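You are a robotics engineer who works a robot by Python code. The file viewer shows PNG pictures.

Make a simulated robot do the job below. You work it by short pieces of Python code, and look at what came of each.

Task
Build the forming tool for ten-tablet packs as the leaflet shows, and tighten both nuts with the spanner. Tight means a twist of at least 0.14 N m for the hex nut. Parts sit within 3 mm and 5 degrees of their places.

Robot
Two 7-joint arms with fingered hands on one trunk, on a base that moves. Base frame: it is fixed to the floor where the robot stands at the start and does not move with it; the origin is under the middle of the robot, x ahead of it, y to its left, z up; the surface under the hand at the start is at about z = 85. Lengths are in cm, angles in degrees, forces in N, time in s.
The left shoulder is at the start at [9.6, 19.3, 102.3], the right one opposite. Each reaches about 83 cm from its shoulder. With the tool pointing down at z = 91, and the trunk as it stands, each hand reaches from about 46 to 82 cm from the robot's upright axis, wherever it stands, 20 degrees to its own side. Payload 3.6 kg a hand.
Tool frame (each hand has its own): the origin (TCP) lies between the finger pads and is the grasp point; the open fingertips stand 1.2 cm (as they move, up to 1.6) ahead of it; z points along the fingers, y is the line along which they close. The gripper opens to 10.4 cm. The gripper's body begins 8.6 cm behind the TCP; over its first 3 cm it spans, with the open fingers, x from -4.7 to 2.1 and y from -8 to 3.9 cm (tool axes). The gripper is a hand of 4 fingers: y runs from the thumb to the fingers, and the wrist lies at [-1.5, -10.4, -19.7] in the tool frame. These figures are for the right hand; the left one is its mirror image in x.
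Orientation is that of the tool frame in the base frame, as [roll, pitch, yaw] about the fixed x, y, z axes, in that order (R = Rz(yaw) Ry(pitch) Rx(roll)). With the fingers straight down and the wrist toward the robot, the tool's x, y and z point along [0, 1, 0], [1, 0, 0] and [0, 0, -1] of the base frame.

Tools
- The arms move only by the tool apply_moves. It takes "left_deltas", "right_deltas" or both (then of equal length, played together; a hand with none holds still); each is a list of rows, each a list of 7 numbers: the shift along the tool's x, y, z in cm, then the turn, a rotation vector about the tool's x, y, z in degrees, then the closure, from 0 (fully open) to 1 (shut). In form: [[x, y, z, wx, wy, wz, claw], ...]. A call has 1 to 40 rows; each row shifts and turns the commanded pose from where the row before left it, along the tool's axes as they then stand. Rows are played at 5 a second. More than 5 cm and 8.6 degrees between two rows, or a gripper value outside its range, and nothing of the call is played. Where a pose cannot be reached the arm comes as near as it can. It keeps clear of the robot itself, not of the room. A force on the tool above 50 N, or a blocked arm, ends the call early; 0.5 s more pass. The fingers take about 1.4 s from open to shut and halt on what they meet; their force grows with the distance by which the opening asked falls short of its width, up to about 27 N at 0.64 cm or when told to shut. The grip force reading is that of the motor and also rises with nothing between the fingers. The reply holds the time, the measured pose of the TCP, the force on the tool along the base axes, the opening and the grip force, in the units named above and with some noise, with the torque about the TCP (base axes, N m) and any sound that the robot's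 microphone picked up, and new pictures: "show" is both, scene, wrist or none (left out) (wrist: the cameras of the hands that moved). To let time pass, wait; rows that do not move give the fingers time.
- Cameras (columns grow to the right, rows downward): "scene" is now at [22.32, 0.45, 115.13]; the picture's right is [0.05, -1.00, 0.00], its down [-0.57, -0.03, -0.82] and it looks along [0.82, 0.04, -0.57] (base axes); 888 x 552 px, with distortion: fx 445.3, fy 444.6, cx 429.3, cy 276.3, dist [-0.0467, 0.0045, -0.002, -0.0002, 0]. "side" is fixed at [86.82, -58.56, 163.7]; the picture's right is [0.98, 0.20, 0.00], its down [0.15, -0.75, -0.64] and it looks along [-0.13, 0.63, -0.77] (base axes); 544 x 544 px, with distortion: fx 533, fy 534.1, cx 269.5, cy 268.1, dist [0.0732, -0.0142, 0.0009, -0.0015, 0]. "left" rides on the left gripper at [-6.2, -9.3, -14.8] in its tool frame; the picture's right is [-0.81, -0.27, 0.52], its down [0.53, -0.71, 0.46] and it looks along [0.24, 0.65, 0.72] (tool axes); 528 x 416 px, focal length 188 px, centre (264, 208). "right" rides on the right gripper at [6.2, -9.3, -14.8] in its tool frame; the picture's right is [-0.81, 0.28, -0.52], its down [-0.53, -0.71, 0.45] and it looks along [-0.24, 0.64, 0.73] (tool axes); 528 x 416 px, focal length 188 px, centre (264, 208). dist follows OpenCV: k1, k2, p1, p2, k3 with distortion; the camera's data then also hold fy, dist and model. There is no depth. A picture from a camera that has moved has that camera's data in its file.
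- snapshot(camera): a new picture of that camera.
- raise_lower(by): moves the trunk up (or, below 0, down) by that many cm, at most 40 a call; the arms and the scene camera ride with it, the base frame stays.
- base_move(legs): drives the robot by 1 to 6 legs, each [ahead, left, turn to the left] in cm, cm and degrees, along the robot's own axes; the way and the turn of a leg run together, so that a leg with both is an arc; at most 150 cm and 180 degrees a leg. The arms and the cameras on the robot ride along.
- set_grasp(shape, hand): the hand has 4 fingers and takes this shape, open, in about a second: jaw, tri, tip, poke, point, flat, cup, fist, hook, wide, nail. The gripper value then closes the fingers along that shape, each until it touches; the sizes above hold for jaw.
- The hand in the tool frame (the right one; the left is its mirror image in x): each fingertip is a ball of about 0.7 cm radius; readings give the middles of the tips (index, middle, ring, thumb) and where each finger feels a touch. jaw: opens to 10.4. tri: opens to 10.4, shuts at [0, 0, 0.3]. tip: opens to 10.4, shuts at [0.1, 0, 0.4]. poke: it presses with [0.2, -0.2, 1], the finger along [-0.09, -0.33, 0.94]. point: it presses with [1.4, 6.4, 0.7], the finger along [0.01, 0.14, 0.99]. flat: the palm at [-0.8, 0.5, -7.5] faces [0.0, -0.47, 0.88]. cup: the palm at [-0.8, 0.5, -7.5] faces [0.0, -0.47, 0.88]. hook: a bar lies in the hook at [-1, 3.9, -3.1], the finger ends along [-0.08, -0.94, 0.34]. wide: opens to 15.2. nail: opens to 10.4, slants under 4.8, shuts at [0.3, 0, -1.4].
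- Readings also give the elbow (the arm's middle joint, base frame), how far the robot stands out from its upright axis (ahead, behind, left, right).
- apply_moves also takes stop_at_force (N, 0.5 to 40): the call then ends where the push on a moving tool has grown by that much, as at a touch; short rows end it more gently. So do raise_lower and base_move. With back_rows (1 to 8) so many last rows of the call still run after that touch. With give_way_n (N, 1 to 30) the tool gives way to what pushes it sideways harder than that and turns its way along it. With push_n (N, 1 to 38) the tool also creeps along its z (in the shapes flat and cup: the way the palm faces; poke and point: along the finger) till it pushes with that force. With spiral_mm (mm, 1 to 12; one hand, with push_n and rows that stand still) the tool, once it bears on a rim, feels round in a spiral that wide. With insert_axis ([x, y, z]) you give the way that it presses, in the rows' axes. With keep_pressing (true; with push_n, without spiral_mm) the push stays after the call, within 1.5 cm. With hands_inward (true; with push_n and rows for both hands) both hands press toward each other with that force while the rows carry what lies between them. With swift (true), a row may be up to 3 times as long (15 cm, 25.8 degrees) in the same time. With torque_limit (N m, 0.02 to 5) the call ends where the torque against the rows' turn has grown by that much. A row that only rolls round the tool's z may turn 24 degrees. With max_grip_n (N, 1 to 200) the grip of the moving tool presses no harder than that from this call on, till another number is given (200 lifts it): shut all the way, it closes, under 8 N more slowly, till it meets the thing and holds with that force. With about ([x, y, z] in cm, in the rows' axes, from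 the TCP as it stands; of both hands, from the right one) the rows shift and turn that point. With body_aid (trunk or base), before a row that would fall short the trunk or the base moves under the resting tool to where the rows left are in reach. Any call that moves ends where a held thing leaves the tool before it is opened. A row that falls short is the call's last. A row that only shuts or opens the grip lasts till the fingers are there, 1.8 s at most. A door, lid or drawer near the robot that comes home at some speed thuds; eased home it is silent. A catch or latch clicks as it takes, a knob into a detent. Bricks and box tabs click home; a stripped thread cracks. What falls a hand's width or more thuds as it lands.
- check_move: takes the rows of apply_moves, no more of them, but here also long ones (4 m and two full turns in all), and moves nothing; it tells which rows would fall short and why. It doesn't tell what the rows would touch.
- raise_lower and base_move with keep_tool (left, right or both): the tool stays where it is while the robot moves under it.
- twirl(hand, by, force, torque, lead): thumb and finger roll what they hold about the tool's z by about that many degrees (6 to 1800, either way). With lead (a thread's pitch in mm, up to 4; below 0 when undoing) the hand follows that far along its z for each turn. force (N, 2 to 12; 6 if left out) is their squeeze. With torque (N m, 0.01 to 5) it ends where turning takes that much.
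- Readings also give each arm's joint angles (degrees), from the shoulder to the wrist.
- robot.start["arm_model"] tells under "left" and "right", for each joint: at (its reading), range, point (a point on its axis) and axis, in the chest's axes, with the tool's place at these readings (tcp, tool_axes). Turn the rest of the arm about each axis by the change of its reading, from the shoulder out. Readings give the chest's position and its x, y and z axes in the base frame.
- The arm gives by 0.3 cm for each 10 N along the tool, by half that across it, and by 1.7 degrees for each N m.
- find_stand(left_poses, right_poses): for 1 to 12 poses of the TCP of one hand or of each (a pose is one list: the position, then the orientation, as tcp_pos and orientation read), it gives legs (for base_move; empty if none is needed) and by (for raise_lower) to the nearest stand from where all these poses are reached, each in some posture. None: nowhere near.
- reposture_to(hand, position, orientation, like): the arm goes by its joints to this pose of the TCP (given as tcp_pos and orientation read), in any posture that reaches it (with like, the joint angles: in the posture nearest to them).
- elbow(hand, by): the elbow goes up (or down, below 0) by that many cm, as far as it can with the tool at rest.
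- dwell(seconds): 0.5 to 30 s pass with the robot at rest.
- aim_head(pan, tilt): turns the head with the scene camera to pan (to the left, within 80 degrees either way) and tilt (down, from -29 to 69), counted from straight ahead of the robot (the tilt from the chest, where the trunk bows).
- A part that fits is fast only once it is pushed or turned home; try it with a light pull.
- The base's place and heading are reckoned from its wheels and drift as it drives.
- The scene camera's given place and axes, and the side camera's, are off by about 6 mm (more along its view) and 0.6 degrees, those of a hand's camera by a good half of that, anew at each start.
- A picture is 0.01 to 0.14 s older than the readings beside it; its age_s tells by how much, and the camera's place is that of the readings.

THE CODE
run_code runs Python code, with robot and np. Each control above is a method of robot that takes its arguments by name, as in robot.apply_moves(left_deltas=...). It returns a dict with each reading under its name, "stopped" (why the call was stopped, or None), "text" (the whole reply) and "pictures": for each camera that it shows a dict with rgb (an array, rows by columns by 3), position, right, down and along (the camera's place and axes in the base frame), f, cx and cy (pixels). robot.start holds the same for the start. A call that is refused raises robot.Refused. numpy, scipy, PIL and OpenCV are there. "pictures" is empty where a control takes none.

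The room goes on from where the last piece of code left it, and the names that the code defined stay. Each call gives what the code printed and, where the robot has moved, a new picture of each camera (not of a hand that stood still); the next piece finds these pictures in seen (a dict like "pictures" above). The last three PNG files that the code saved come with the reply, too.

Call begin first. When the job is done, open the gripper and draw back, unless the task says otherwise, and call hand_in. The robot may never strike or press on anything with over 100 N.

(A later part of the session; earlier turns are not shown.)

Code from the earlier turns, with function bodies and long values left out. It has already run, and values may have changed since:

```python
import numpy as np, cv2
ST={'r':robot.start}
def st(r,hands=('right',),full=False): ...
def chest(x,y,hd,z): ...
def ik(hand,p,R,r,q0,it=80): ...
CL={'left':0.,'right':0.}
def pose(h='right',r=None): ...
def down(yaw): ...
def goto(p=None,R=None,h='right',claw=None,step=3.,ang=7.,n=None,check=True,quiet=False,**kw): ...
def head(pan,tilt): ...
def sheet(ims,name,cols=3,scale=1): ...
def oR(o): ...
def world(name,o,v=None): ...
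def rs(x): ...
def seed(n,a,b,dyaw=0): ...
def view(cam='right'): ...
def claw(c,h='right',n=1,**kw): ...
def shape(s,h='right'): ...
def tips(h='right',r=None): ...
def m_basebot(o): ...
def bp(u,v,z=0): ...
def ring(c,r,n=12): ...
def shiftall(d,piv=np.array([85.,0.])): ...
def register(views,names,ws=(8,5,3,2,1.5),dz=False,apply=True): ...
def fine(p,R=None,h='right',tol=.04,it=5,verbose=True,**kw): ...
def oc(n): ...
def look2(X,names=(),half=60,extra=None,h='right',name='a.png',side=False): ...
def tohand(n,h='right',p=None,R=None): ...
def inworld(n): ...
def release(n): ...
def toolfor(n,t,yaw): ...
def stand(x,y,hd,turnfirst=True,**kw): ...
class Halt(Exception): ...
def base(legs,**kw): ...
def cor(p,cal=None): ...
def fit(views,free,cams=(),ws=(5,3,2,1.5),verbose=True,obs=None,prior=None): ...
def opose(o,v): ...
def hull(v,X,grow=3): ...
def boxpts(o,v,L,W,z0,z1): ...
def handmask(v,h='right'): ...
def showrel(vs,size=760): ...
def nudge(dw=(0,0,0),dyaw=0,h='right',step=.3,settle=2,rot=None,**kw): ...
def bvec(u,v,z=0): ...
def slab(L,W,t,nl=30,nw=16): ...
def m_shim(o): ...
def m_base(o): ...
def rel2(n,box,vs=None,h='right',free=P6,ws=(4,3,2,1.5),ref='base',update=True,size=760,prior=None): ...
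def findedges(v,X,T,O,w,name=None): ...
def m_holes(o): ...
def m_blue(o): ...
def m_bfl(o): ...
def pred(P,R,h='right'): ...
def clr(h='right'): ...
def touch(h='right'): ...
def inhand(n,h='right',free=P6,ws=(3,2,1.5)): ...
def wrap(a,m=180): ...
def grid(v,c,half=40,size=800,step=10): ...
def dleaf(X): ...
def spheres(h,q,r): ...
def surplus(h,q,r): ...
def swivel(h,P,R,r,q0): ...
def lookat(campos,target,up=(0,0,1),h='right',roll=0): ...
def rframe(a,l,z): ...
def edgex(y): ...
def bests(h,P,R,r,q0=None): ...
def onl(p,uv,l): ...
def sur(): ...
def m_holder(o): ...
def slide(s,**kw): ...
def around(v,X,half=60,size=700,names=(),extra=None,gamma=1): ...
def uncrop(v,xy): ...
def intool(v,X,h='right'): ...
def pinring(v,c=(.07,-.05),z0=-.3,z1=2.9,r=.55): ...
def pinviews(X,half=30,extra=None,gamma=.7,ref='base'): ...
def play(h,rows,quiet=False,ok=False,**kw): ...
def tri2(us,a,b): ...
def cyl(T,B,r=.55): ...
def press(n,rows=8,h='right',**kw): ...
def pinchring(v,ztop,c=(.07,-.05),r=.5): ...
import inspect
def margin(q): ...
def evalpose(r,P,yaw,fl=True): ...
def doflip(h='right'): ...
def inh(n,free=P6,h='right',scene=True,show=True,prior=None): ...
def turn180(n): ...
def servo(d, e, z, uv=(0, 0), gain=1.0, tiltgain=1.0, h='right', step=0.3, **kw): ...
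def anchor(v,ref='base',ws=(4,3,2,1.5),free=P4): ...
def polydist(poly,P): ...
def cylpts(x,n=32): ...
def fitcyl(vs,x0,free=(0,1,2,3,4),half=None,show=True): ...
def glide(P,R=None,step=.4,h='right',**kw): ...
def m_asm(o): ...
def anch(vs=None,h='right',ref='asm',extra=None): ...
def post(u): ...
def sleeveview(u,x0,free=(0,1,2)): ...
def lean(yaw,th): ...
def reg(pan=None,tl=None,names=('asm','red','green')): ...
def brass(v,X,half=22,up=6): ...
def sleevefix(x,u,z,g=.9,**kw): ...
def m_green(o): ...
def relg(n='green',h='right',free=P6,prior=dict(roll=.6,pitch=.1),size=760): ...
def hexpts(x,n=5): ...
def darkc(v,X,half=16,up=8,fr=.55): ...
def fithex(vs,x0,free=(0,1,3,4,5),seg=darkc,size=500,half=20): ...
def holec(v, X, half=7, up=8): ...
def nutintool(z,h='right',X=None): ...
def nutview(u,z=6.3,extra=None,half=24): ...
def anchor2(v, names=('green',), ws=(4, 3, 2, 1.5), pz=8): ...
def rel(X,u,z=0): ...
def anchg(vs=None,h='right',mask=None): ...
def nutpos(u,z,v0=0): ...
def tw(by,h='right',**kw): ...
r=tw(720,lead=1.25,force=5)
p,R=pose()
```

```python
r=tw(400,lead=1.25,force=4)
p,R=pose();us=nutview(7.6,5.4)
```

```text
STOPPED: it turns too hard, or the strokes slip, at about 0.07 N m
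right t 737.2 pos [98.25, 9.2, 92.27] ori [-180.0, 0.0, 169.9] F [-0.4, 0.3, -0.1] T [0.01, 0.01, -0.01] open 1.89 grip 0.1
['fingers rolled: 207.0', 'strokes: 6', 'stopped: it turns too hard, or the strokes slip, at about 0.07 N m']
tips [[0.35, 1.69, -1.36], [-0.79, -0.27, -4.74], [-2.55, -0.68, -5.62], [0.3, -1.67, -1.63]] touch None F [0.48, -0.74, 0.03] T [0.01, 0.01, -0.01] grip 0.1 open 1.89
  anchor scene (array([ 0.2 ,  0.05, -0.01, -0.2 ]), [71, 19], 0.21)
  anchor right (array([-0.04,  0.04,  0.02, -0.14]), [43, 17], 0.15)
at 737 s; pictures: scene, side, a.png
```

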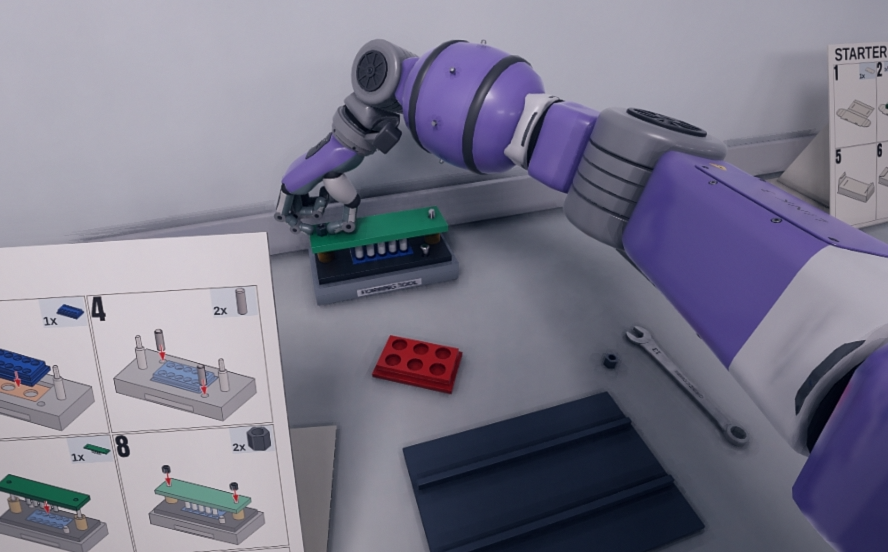

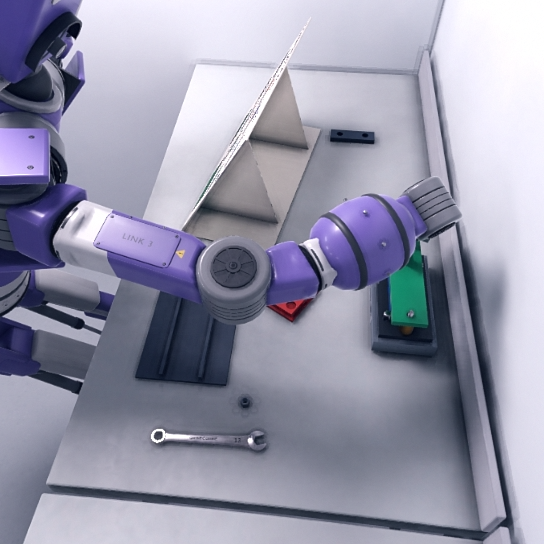

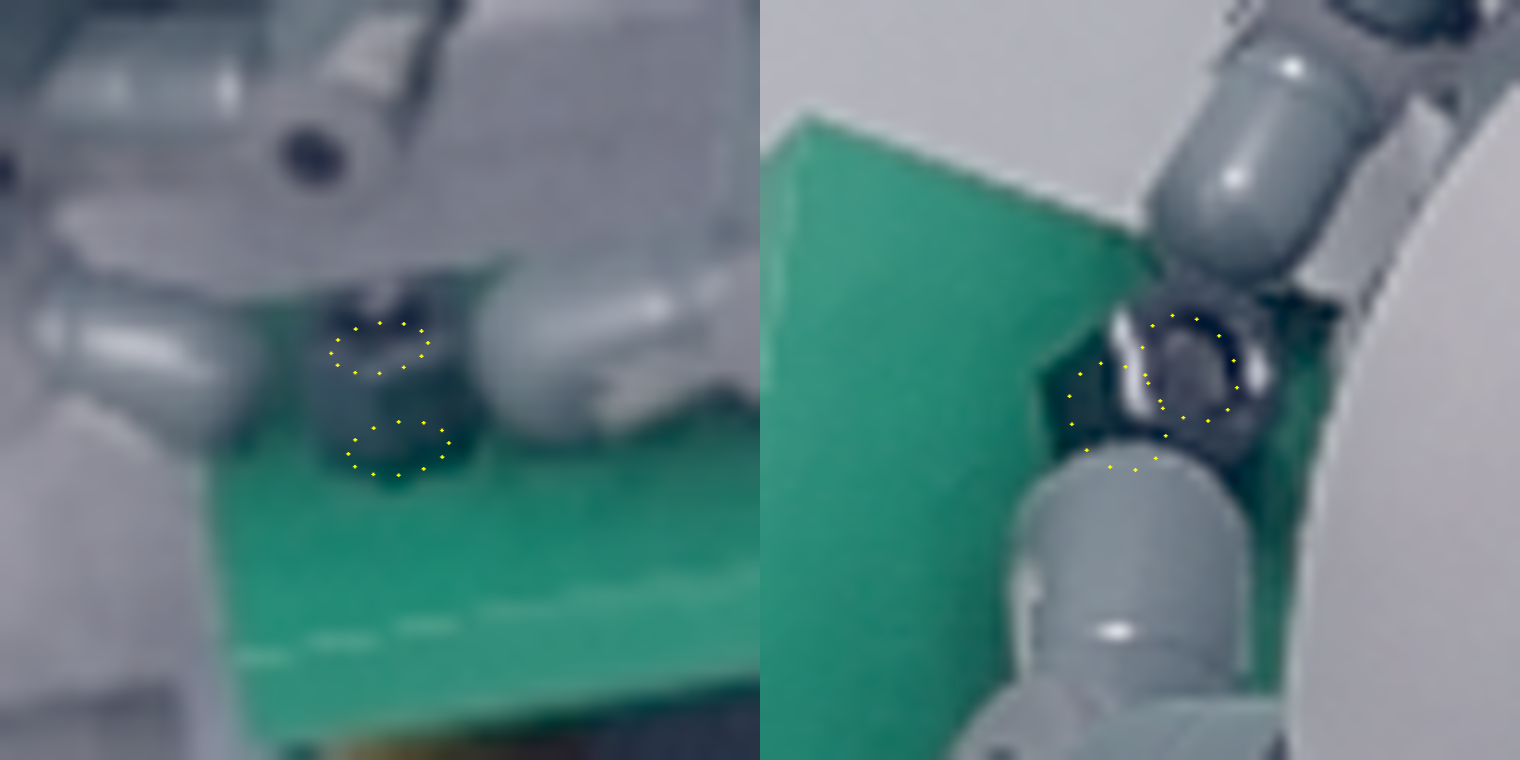

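```python
claw(.72,n=3);touch()
nudge([0,0,4],step=.8,stop_at_force=3)
goto([94,0,99],130,step=2.5)
us=nutview(7.6,5.4,half=20)
for S in [(27.6,1.4,25.6,114),(27,4,6,108),(27,4,6,114),(27,4,14,112),(25,4,0,112)]:
    r=chest(*S);print(S)
    for P,yw in [((75.5,-22.3,84.4),160),((75.5,-22.3,84.4),100),(bp(-7.6,0,5),160),((72,-29.7,84.4),186),((72,-29.7,84.4),6),(bp(7.6,8,4.6),185),(bp(7.6+4,7,4.6),155),(bp(7.6-4,7,4.6),215),(bp(-7.6,8,4.6),185),(bp(-7.6-4,7,4.6),215),(bp(-7.6+4,7,4.6),155)]:
        q,e,o=ik('right',np.array(P,float),down(yw),r,np.array([120,45,-88,85,80,-65,150.-yw]));print('   ',np.round(P,1),yw,round(e,2),q.round(),round(margin(q)),surplus('right',q,r).round(1))
```

```text
right t 738.1 pos [98.27, 9.19, 92.27] ori [-180.0, 0.0, 169.9] F [0.1, 0.4, 0.4] T [-0.01, -0.02, 0.01] open 2.95 grip 0.0
tips [[0.17, 2.22, -1.41], [-0.79, -0.27, -4.74], [-2.55, -0.73, -5.62], [0.23, -2.32, -1.5]] touch None F [0.02, 0.13, 0.15] T [-0.01, -0.02, 0.01] grip 0.0 open 2.95
right t 740.3 pos [98.23, 9.33, 96.32] ori [-180.0, 0.0, 169.9] F [-0.9, 0.1, 0.1] T [0.0, -0.02, -0.01] open 2.95 grip 0.1
right t 742.0 pos [94.01, -0.01, 98.98] ori [179.7, -0.1, 129.7] F [0.1, 0.0, 0.9] T [-0.05, -0.01, 0.0] open 2.95 grip 0.1
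  anchor scene (array([ 0.2 ,  0.09, -0.01,  0.07]), [88, 17], 0.18)
  anchor right (array([-0.03,  0.05, -0.01, -0.34]), [52, 20], 0.27)
(27.6, 1.4, 25.6, 114)
    [ 75.5 -22.3  84.4] 160 0 [108. 110. -98. 114. 119. -45. -59.] 30 [31.  87.3 31.2  3.7]
    [ 75.5 -22.3  84.4] 100 0 [ 110.  116. -104.  137.   44.  -45.   57.] 7 [24.7 87.3 31.6  3.7]
    [99.4 -5.8 92.8] 160 0 [114.  58. -79.  61. 111. -66. -47.] 49 [25.5 81.5  5.8 12.1]
    [ 72.  -29.7  84.4] 186 0 [107. 112. -98. 101. 131. -68. -97.] 33 [31.1 87.3 34.   3.7]
    [ 72.  -29.7  84.4] 6 0 [ 119.  101. -109.  134.   55. -106.  144.] 9 [24.1 87.1 31.5  3.7]
    [90.   8.5 92.4] 185 0 [113.  49. -79.  76. 110. -67. -48.] 48 [15.5 65.7 12.6 11.7]
    [90.6 12.6 92.4] 155 0 [115.  48. -83.  87.  87. -56.  -1.] 55 [ 9.2 62.4 12.8 11.7]
    [91.3  4.6 92.4] 215 0 [116.  40. -81.  50. 121. -91. -88.] 24 [19.2 69.2  6.6 11.7]
    [91.4 -6.6 92.4] 185 0 [112.  65. -79.  74. 119. -75. -65.] 40 [25.1 80.9 12.7 11.7]
    [ 92.8 -10.5  92.4] 215 0 [ 117.   53.  -83.   45.  121. -101. -103.] 14 [24.3 83.9  6.6 11.7]
    [92.  -2.5 92.4] 155 0 [113.  68. -82.  91. 100. -56. -21.] 53 [19.  77.6 12.8 11.7]
(27, 4, 6, 108)
    [ 75.5 -22.3  84.4] 160 0 [112.  84. -81. 107. 115. -60. -49.] 37 [31.3 88.2 31.2  3.7]
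    [ 75.5 -22.3  84.4] 100 0 [120.  89. -92. 131.  60. -58.  46.] 13 [24.7 88.2 31.6  3.7]
    [99.4 -5.8 92.8] 160 0 [127.  19. -76.  23. 109. -80. -61.] 21 [20.4 81.5  5.9 12.1]
    [ 72.  -29.7  84.4] 186 0 [112.  85. -81.  94. 126. -82. -85.] 33 [32.8 88.2 34.   3.7]
    [ 72.  -29.7  84.4] 6 0 [ 133.   74. -105.  126.   64. -112.  139.] 3 [24.1 87.8 31.5  3.7]
    [90.   8.5 92.4] 185 0 [124.  17. -77.  52. 112. -79. -56.] 36 [15.3 65.7 12.6 11.7]
    [90.6 12.6 92.4] 155 0 [124.  20. -79.  68.  93. -64. -12.] 43 [ 9.2 62.4 12.8 11.7]
    [91.3  4.6 92.4] 215 1.7 [ 127.    7.  -78.   23.  117. -102.  -96.] 13 [13.9 69.4  8.9 11.9]
    [91.4 -6.6 92.4] 185 0 [125.  33. -78.  51. 117. -87. -69.] 28 [25.1 80.9 12.7 11.7]
    [ 92.8 -10.5  92.4] 215 2.17 [ 127.   20.  -74.   22.  110. -111. -108.] 4 [21.2 83.6  9.5 12.1]
    [92.  -2.5 92.4] 155 0 [123.  39. -78.  73. 102. -67. -27.] 47 [19.  77.6 12.8 11.7]
(27, 4, 6, 114)
    [ 75.5 -22.3  84.4] 160 0 [103.  80. -86. 102. 114. -52. -55.] 42 [31.3 88.1 31.2  3.7]
    [ 75.5 -22.3  84.4] 100 0 [110.  85. -98. 126.  49. -50.  52.] 18 [24.7 88.2 31.6  3.7]
    [99.4 -5.8 92.8] 160 0.37 [119.  13. -76.  11. 111. -76. -70.] 9 [17.4 81.4  6.2 12.1]
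    [ 72.  -29.7  84.4] 186 0 [103.  81. -86.  89. 126. -75. -92.] 38 [34.9 88.1 34.   3.7]
    [ 72.  -29.7  84.4] 6 0 [ 123.   70. -111.  121.   59. -104.  143.] 11 [24.1 87.7 31.5  3.7]
    [90.   8.5 92.4] 185 0 [115.  15. -79.  47. 112. -75. -62.] 38 [14.6 65.7 12.6 11.7]
    [90.6 12.6 92.4] 155 0 [115.  18. -82.  65.  92. -58. -16.] 41 [ 9.2 62.4 12.8 11.7]
    [91.3  4.6 92.4] 215 2.42 [ 118.    6.  -80.   22.  116.  -97. -100.] 18 [13.8 69.4  9.8 12. ]
    [91.4 -6.6 92.4] 185 0 [116.  30. -80.  46. 117. -83. -75.] 32 [25.1 80.9 12.7 11.7]
    [ 92.8 -10.5  92.4] 215 2.76 [ 118.   21.  -80.   25.  115. -104. -111.] 11 [22.1 83.7 10.5 12.2]
    [92.  -2.5 92.4] 155 0 [114.  37. -81.  70. 102. -61. -31.] 54 [19.  77.6 12.8 11.7]
(27, 4, 14, 112)
    [ 75.5 -22.3  84.4] 160 0 [106.  95. -88. 108. 118. -52. -56.] 36 [31.3 86.9 31.2  3.7]
    [ 75.5 -22.3  84.4] 100 0 [113. 100. -97. 132.  53. -49.  49.] 12 [24.7 87.  31.6  3.7]
    [99.4 -5.8 92.8] 160 0 [119.  37. -77.  43. 110. -73. -55.] 41 [24.1 81.5  5.9 12.1]
    [ 72.  -29.7  84.4] 186 0 [106.  96. -88.  94. 129. -75. -93.] 35 [32.1 86.9 34.   3.7]
    [ 72.  -29.7  84.4] 6 0 [ 125.   86. -108.  128.   58. -107.  140.] 8 [24.1 86.7 31.5  3.7]
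    [90.   8.5 92.4] 185 0 [117.  32. -78.  63. 111. -73. -54.] 42 [15.5 65.7 12.6 11.7]
    [90.6 12.6 92.4] 155 0 [118.  33. -81.  77.  91. -59.  -9.] 52 [ 9.2 62.4 12.8 11.7]
    [91.3  4.6 92.4] 215 0 [ 122.   15.  -82.   21.  118. -101. -100.] 14 [12.3 69.2  6.6 11.7]
    [91.4 -6.6 92.4] 185 0 [118.  47. -79.  61. 118. -81. -69.] 34 [25.1 80.9 12.7 11.7]
    [ 92.8 -10.5  92.4] 215 0.49 [ 123.   24.  -85.   11.  117. -110. -118.] 5 [17.6 81.9  7.3 11.7]
    [92.  -2.5 92.4] 155 0 [117.  52. -80.  80. 101. -62. -26.] 53 [19.  77.6 12.8 11.7]
(25, 4, 0, 112)
    [ 75.5 -22.3  84.4] 160 0 [106.  68. -82.  96. 112. -58. -52.] 48 [31.3 88.4 31.2  3.7]
    [ 75.5 -22.3  84.4] 100 0 [115.  74. -95. 120.  55. -53.  48.] 24 [24.7 88.6 31.6  3.7]
    [99.4 -5.8 92.8] 160 3.57 [122.   3. -77.   5. 113. -76. -72.] 3 [16.8 80.9  9.4 11.7]
    [ 72.  -29.7  84.4] 186 0 [107.  70. -82.  83. 123. -80. -89.] 35 [36.5 88.4 34.   3.7]
    [ 72.  -29.7  84.4] 6 0 [ 127.   59. -109.  114.   62. -104.  139.] 11 [24.1 88.  31.5  3.7]
    [90.   8.5 92.4] 185 0.53 [122.  -8. -76.  11. 112. -83. -78.] 9 [10.3 65.7 13.4 11.7]
    [90.6 12.6 92.4] 155 0 [119.   4. -79.  46.  96. -62. -27.] 27 [ 9.2 62.4 12.8 11.7]
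    [91.3  4.6 92.4] 215 5.07 [ 123.   -6.  -85.    9.  121.  -97. -106.] 7 [12.  69.4 13.2 11.9]
    [91.4 -6.6 92.4] 185 0.49 [122.   7. -78.  11. 115. -91. -89.] 9 [18.7 80.8 13.4 11.7]
    [ 92.8 -10.5  92.4] 215 5.41 [ 124.    7.  -85.    9.  118. -104. -117.] 7 [18.9 83.4 13.6 12. ]
    [92.  -2.5 92.4] 155 0 [118.  23. -79.  54. 103. -66. -38.] 46 [19.  77.6 12.8 11.7]
at 742 s; pictures: scene, right, side, a.png
```

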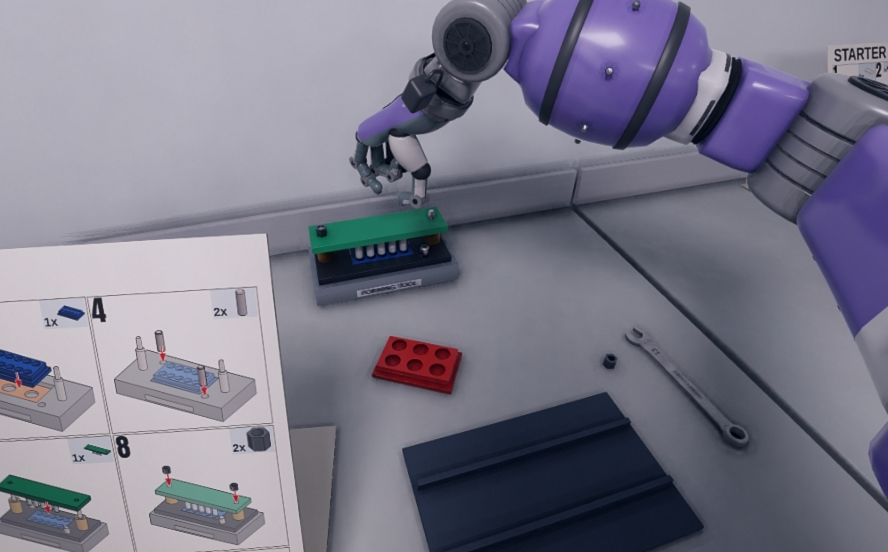

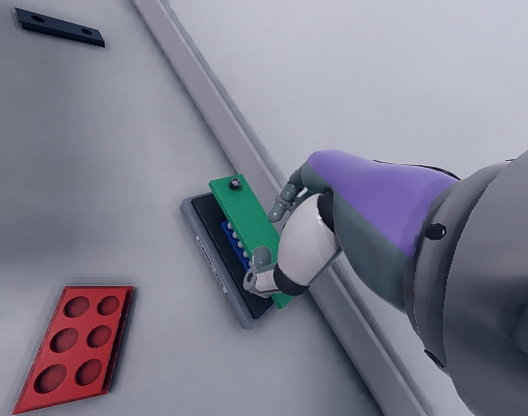

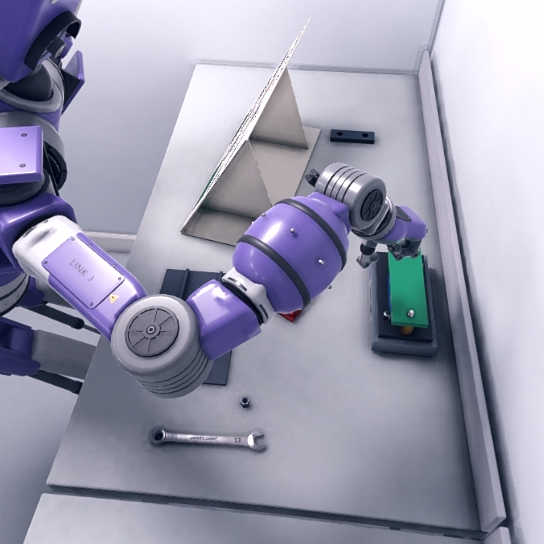

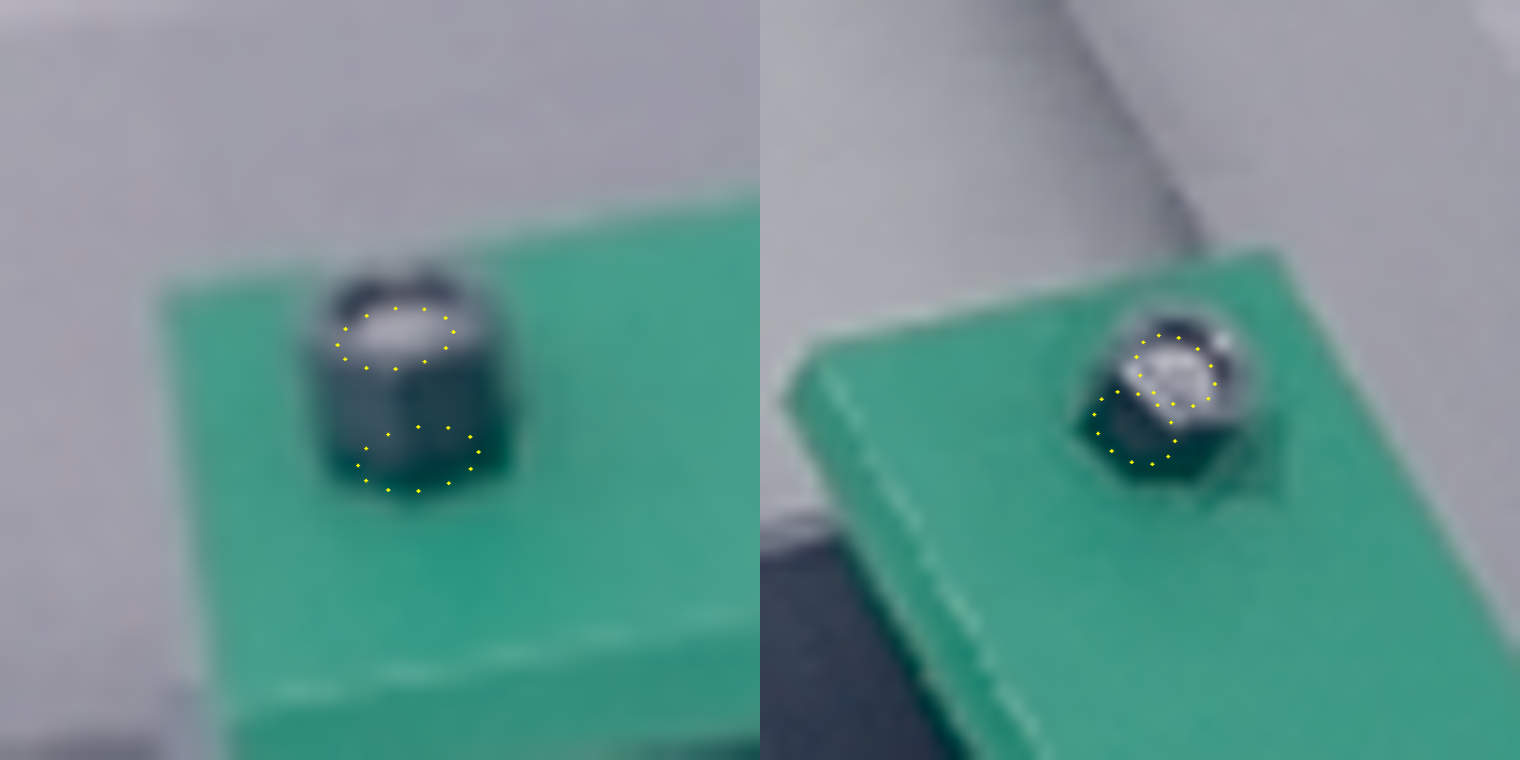

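```python
N1=np.array([75.5,-22.3,85.])
goto([86,-14,96],150,step=2.5,claw=.77)
head(-45,42)
r=robot.elbow(hand='right',by=3);ST['r']=r
goto([79,-22.5,91],160,step=2.5)
glide([78.3,-22.5,88],160,step=1);sur()
va=view();vb=view('scene')
xa,ia=fithex([va],list(N1)+[1.32,1.08,10],free=(0,1,4,5));xb,ib=fithex([vb],list(N1)+[1.32,1.08,10],free=(0,1,4,5))
sheet(ia+ib,'a.png',2)
```

```text
right t 743.9 pos [86.12, -14.15, 96.14] ori [179.7, 0.3, 150.0] F [0.4, 0.7, -0.5] T [0.02, 0.01, 0.02] open 2.4 grip 0.1
right t 748.8 pos [79.04, -22.55, 91.01] ori [179.9, -0.1, 160.4] F [-0.7, -0.1, -0.4] T [0.0, 0.0, 0.02] open 2.4 grip 0.0
right t 750.0 pos [78.32, -22.43, 88.16] ori [179.9, -0.2, 159.8] F [-0.4, -0.5, -0.2] T [0.02, -0.01, -0.02] open 2.4 grip 0.0
q [66.6, 111.4, -62.8, 110.4, 139.2, -39.8, -69.8] elbow [51.96, -41.78, 121.11] surplus [30.65 87.13 28.42  7.25] chest [33.2, 3.76, 114.11]
hex [ 75.57 -22.34  85.     1.32   1.08  49.44   0.     0.  ] mad 0.24
hex [ 75.46 -22.17  85.     1.32   1.16  46.     0.     0.  ] mad 0.11
at 750 s; pictures: scene, right, side, a.png
```

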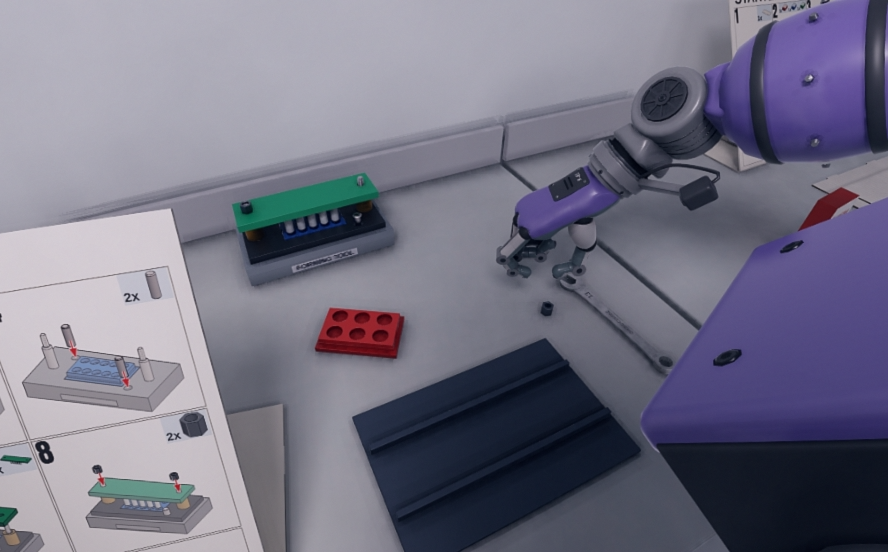

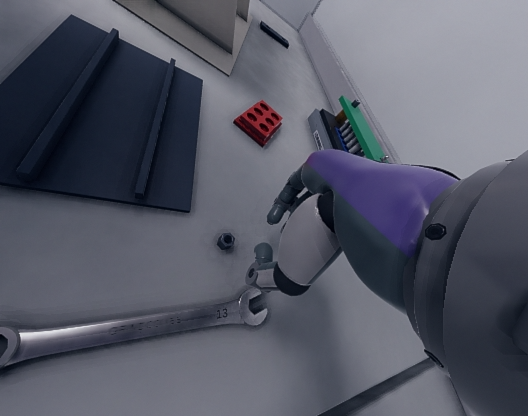

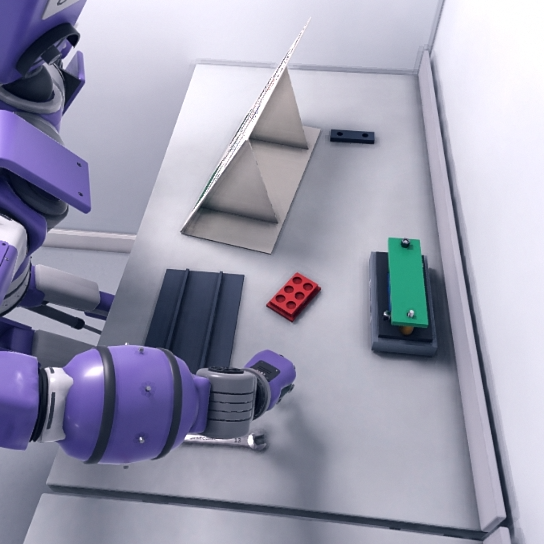

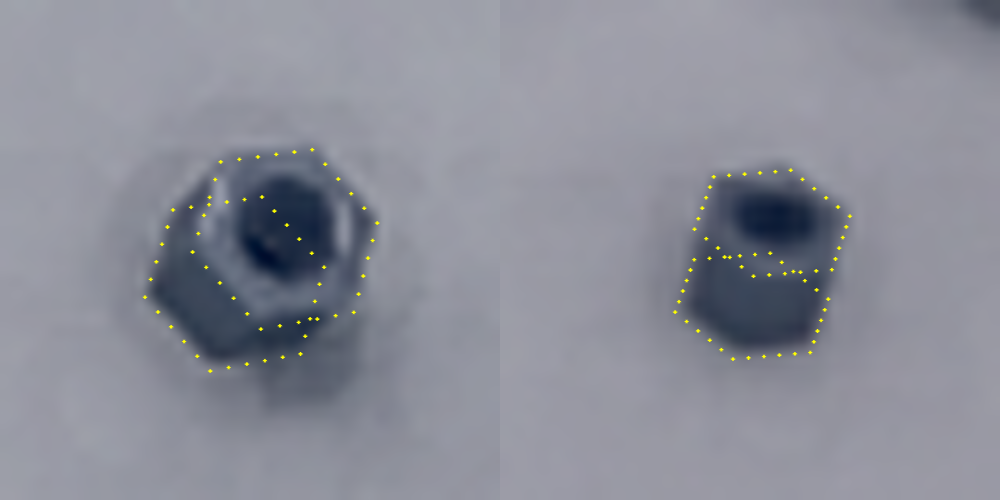

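```python
N1=np.array([75.55,-22.3,85.]);R=down(138.5);G=N1-R[:,0]*.28
glide(G+[0,0,2.6],R,step=.6)
glide(G+[0,0,1.0],R,step=.3,stop_at_force=2.5)
glide(G+[0,0,-.35],R,step=.2,stop_at_force=2.5,ok=True);touch();sur()
p,Rm=pose();v,W=nutintool(p[2]-86.1)
sheet([around(v,W,45,760,gamma=.6),around(view('scene'),W,35,760,gamma=.6)],'a.png',2)
```

```text
right t 752.7 pos [75.73, -22.77, 87.49] ori [-179.7, 0.1, 138.7] F [0.0, 0.4, -0.4] T [0.03, 0.02, 0.01] open 2.4 grip 0.0
right t 754.5 pos [75.76, -22.45, 85.88] ori [-179.8, 0.1, 138.3] F [0.6, -1.0, -0.5] T [0.0, 0.04, -0.02] open 2.4 grip 0.0
right t 756.5 pos [75.68, -22.41, 84.71] ori [179.7, -0.1, 138.2] F [0.5, -0.3, 1.1] T [0.0, 0.01, 0.01] open 2.4 grip 0.1
tips [[0.16, 2.0, -1.4], [-0.85, -0.41, -4.73], [-2.55, -0.73, -5.62], [0.21, -1.9, -1.48]] touch None F [-0.17, -0.26, 0.31] T [0.0, 0.01, 0.01] grip 0.1 open 2.4
q [56.9, 117.8, -67.7, 123.4, 134.9, -11.5, -51.4] elbow [51.4, -40.87, 124.66] surplus [30.77 86.92 30.97  3.95] chest [33.2, 3.76, 114.11]
nut top centre in tool [ 0.14  0.08 -1.39]
at 757 s; pictures: scene, right, side, a.png
```

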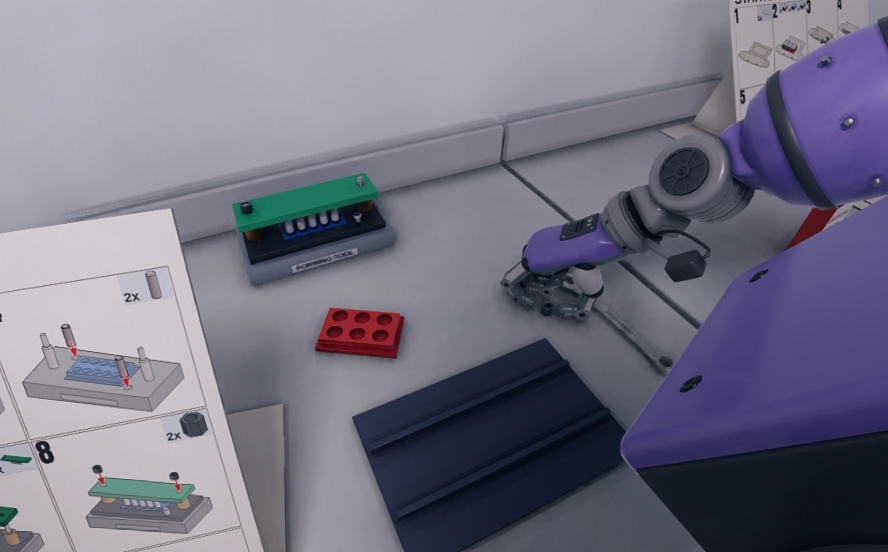

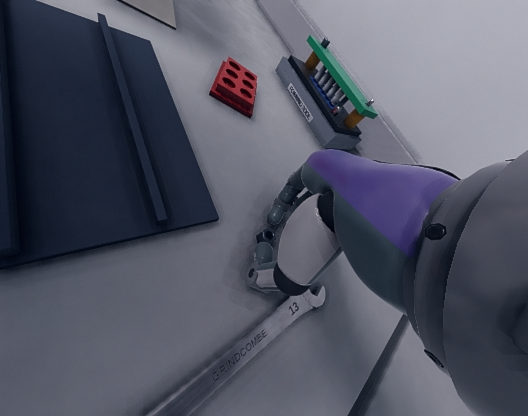

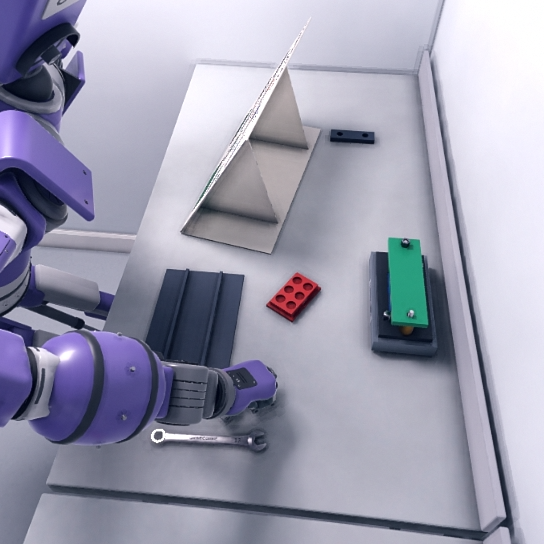

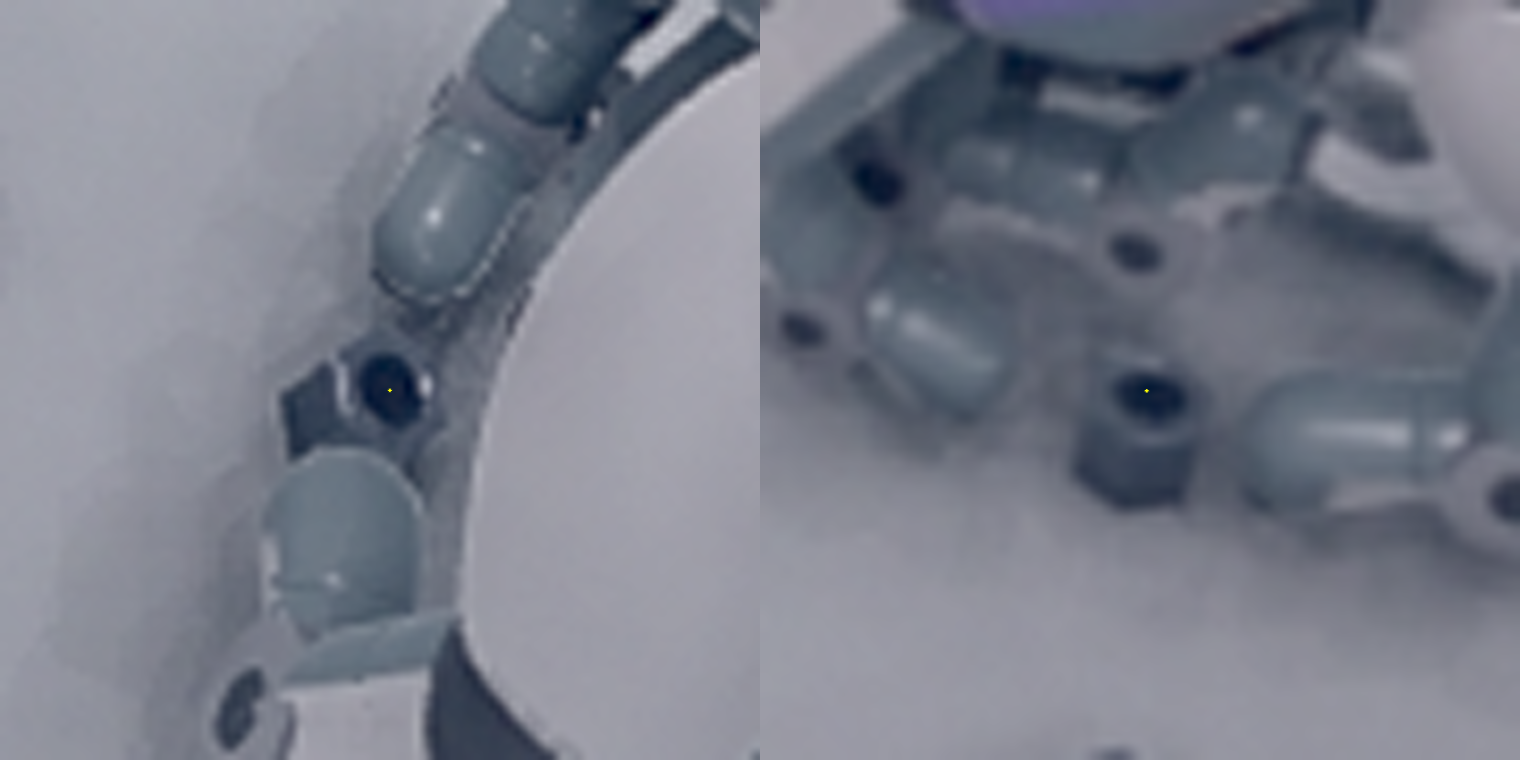

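```python
r=press(3,rows=7)
p,Rm=pose();v,W=nutintool(p[2]-86.1)
play('right',[[0,0,0,0,0,0,1.]]*4,max_grip_n=5,push_n=3,ok=True);touch()
nudge([0,0,2.0],step=.8);touch()
v,W=nutintool(-1.75)
sheet([around(v,W,45,760,gamma=.6),around(view('scene'),W,35,760,gamma=.6)],'a.png',2)
```

```text
right t 758.1 pos [75.83, -22.33, 84.3] ori [179.5, -0.1, 138.7] F [-0.3, 0.1, 1.5] T [0.01, -0.01, -0.01] open 2.43 grip 0.1
tips [[0.29, 1.92, -1.49], [-0.85, -0.41, -4.73], [-2.55, -0.73, -5.62], [0.21, -1.9, -1.48]] touch [[0.55, 1.48, -0.65], None, None, None] F [0.2, 0.01, 0.77] T [0.01, -0.01, -0.01] grip 0.1 open 2.43
nut top centre in tool [ 0.29 -0.03 -1.8 ]
right t 759.4 pos [75.8, -22.33, 84.26] ori [179.6, -0.2, 138.7] F [0.6, 0.3, 3.8] T [0.04, 0.02, -0.01] open 1.11 grip 4.7
tips [[0.34, 1.13, -1.49], [-0.82, -0.4, -4.98], [-2.53, -0.64, -5.9], [0.27, -1.33, -1.58]] touch [[0.43, 1.06, -1.12], None, None, [0.16, -0.75, -1.54]] F [0.63, 0.22, 2.52] T [0.04, 0.02, -0.01] grip 4.7 open 1.11
right t 760.6 pos [75.69, -22.28, 86.16] ori [179.6, -0.1, 138.7] F [-0.4, 0.3, 0.3] T [-0.02, -0.02, 0.0] open 0.91 grip 4.7
tips [[0.27, 1.05, -1.34], [-0.83, -0.31, -5.73], [-2.53, -0.5, -6.44], [0.22, -1.28, -1.57]] touch [[0.3, 0.6, -1.36], None, None, [0.21, -0.69, -1.46]] F [0.11, -0.03, 0.28] T [-0.02, -0.02, 0.0] grip 4.7 open 0.91
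nut top centre in tool [ 0.13 -0.06 -1.75]
at 761 s; pictures: scene, right, side, a.png
```

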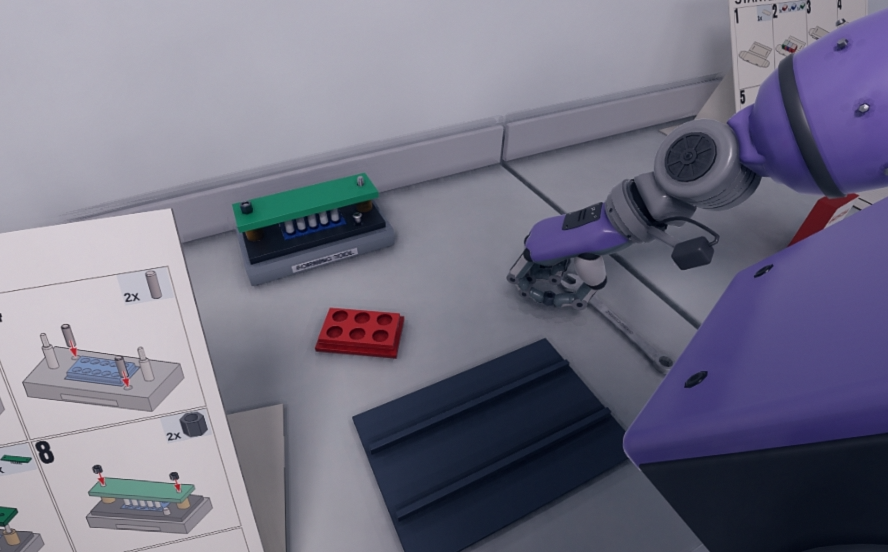

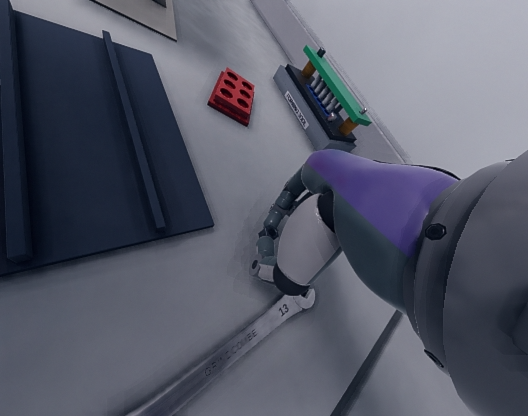

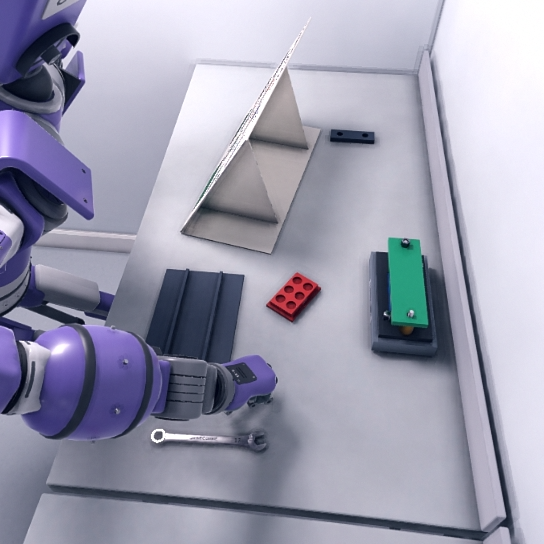

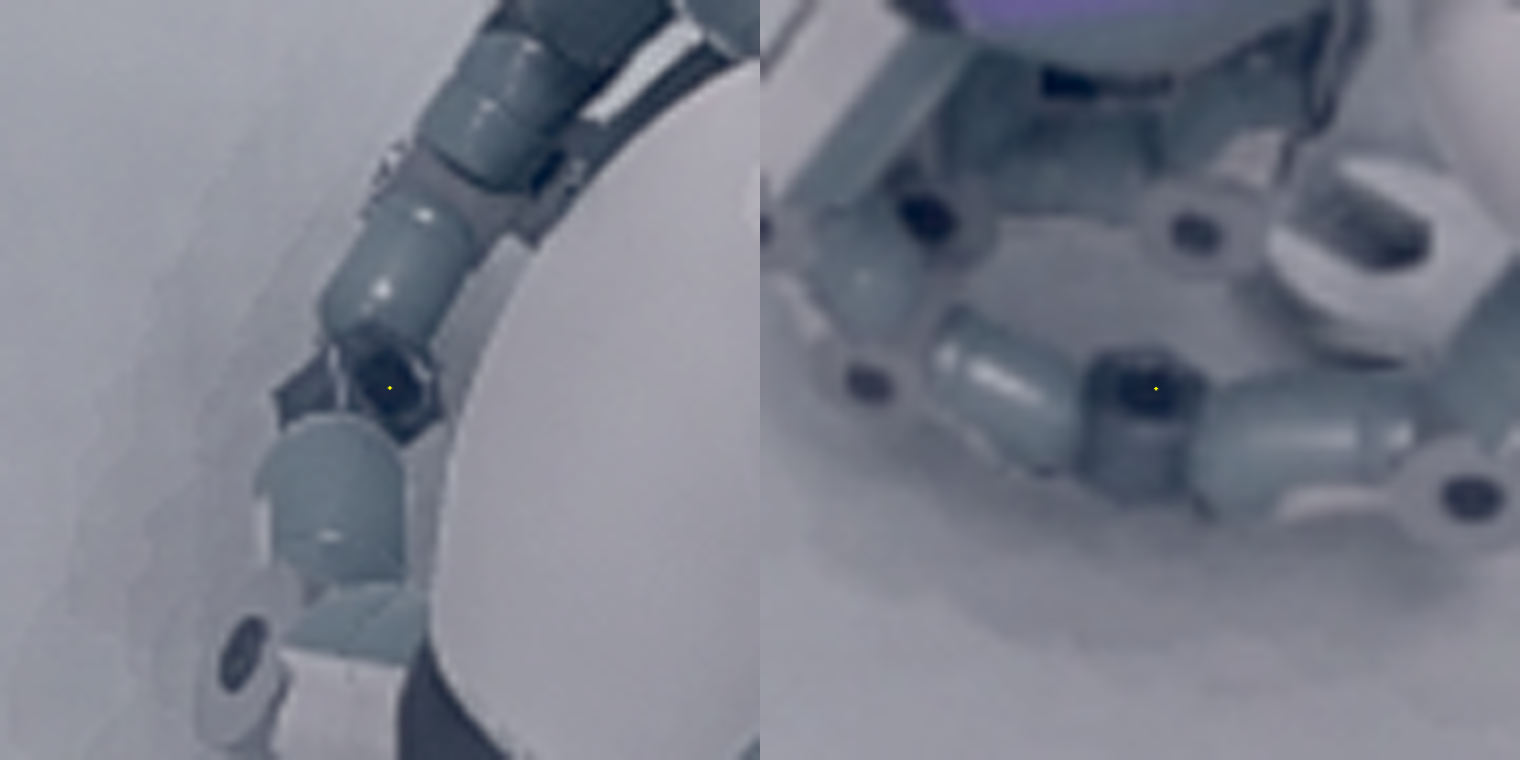

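```python
goto([79,-20,89],150,step=1.5)
head(-34,36)
goto([90,-12,95.5],160,step=1.5)
R=down(160);nb=np.array([.2,0,-.6])
glide(bp(-7.6,0,6.5)-R@nb,R,step=.8);touch();sur()
d=nutpos(-7.6,7.55)
```

```text
right t 761.9 pos [78.97, -20.06, 89.07] ori [-179.9, 0.0, 149.5] F [-0.8, 0.6, -0.1] T [0.04, 0.02, 0.01] open 0.91 grip 4.7
right t 765.6 pos [90.11, -12.06, 95.54] ori [-179.7, 0.1, 160.0] F [-0.3, -0.8, -0.7] T [0.03, -0.01, -0.01] open 0.9 grip 4.3
right t 769.1 pos [99.58, -5.83, 93.84] ori [179.8, 0.0, 159.9] F [-0.1, 0.5, -0.9] T [-0.03, 0.05, 0.0] open 0.77 grip 4.6
tips [[0.29, 0.97, -1.28], [-0.83, -0.31, -5.73], [-2.53, -0.5, -6.44], [0.23, -1.38, -1.51]] touch [[0.2, 0.45, -1.18], None, None, [0.22, -0.83, -1.38]] F [0.11, -0.09, -0.18] T [-0.03, 0.05, 0.0] grip 4.6 open 0.77
q [91.4, 47.9, -28.8, 62.1, 79.6, -85.3, -44.3] elbow [71.32, -24.35, 104.28] surplus [23.65 81.36  5.65 11.31] chest [33.25, 3.98, 114.09]
  anchor scene (array([ 0.21,  0.04, -0.01,  0.03]), [79, 17], 0.13)
  anchor right (array([ 0.04,  0.07,  0.02, -0.21]), [67, 17], 0.2)
nut top rel [-0.08 -0.09  7.4 ] [0.01 0.01] in tool [ 0.1  -0.05 -1.39] tool rel [-0.07 -0.2   6.01]
at 769 s; pictures: scene, right, side, a.png
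```

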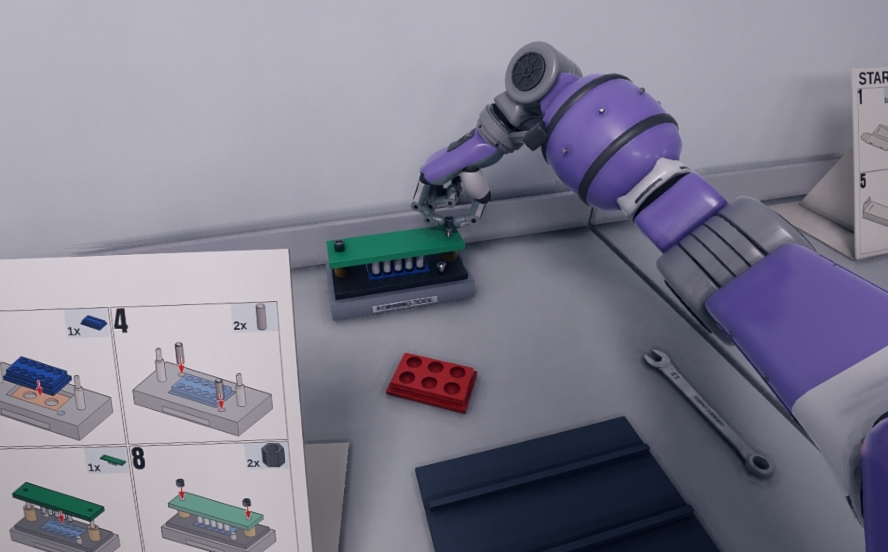

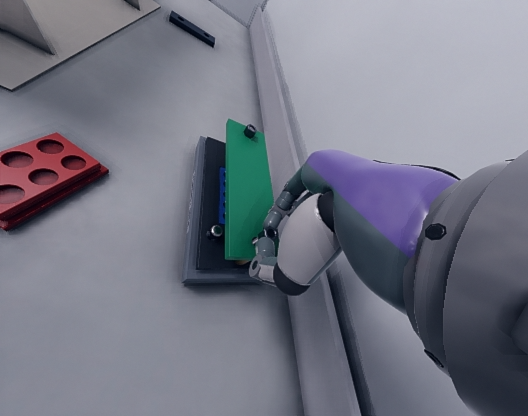

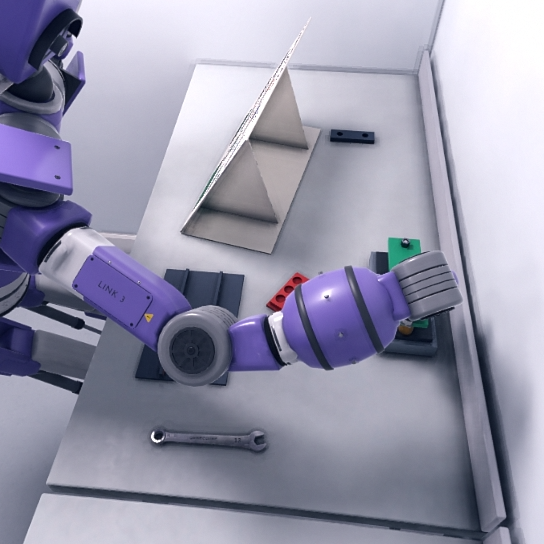

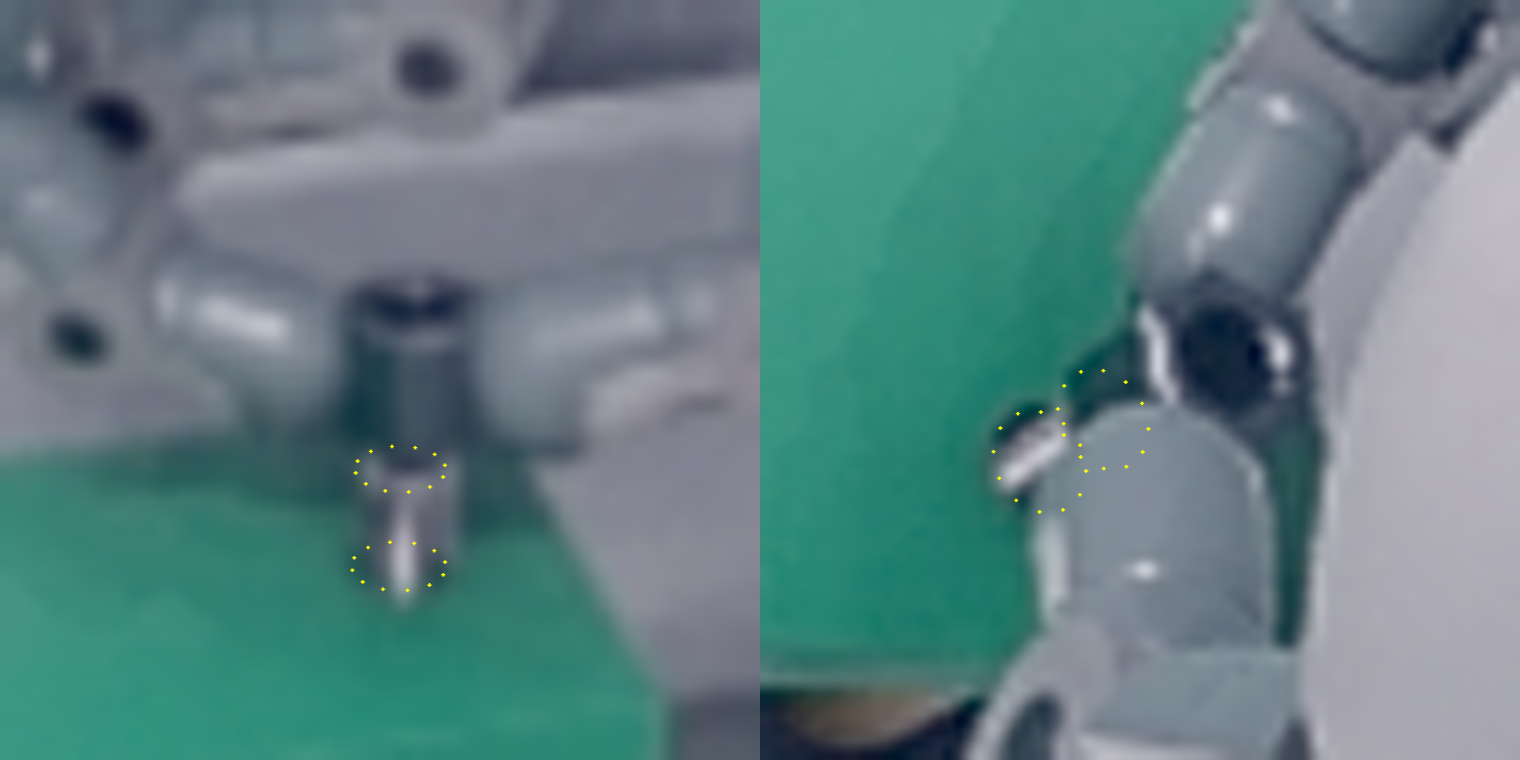

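```python
r=nudge(bvec(.04,.06,-.25) if len(inspect.signature(bvec).parameters)>2 else bvec(.04,.06)+[0,0,-.25],step=.08,stop_at_force=2.2,ok=True)
p,R=pose();d=nutpos(-7.6,7.4+p[2]-93.84);touch()
```

```text
right t 770.5 pos [99.6, -5.83, 93.37] ori [179.7, 0.0, 159.9] F [-0.3, -0.7, -0.1] T [-0.03, -0.02, 0.01] open 0.77 grip 5.0
  anchor scene (array([ 0.21,  0.04, -0.  ,  0.04]), [76, 17], 0.15)
  anchor right (array([ 0.16,  0.1 ,  0.01, -0.25]), [67, 11], 0.13)
nut top rel [-0.12  0.03  7.14] [0.01 0.01] in tool [ 0.11 -0.07 -1.59] tool rel [-0.09 -0.11  5.54]
tips [[0.29, 0.97, -1.28], [-0.83, -0.31, -5.73], [-2.53, -0.5, -6.44], [0.23, -1.38, -1.51]] touch [[0.22, 0.52, -1.17], None, None, [0.14, -0.76, -1.33]] F [-0.08, -0.12, -0.12] T [-0.03, -0.02, 0.01] grip 5.0 open 0.77
at 771 s; pictures: scene, right, side, a.png
```

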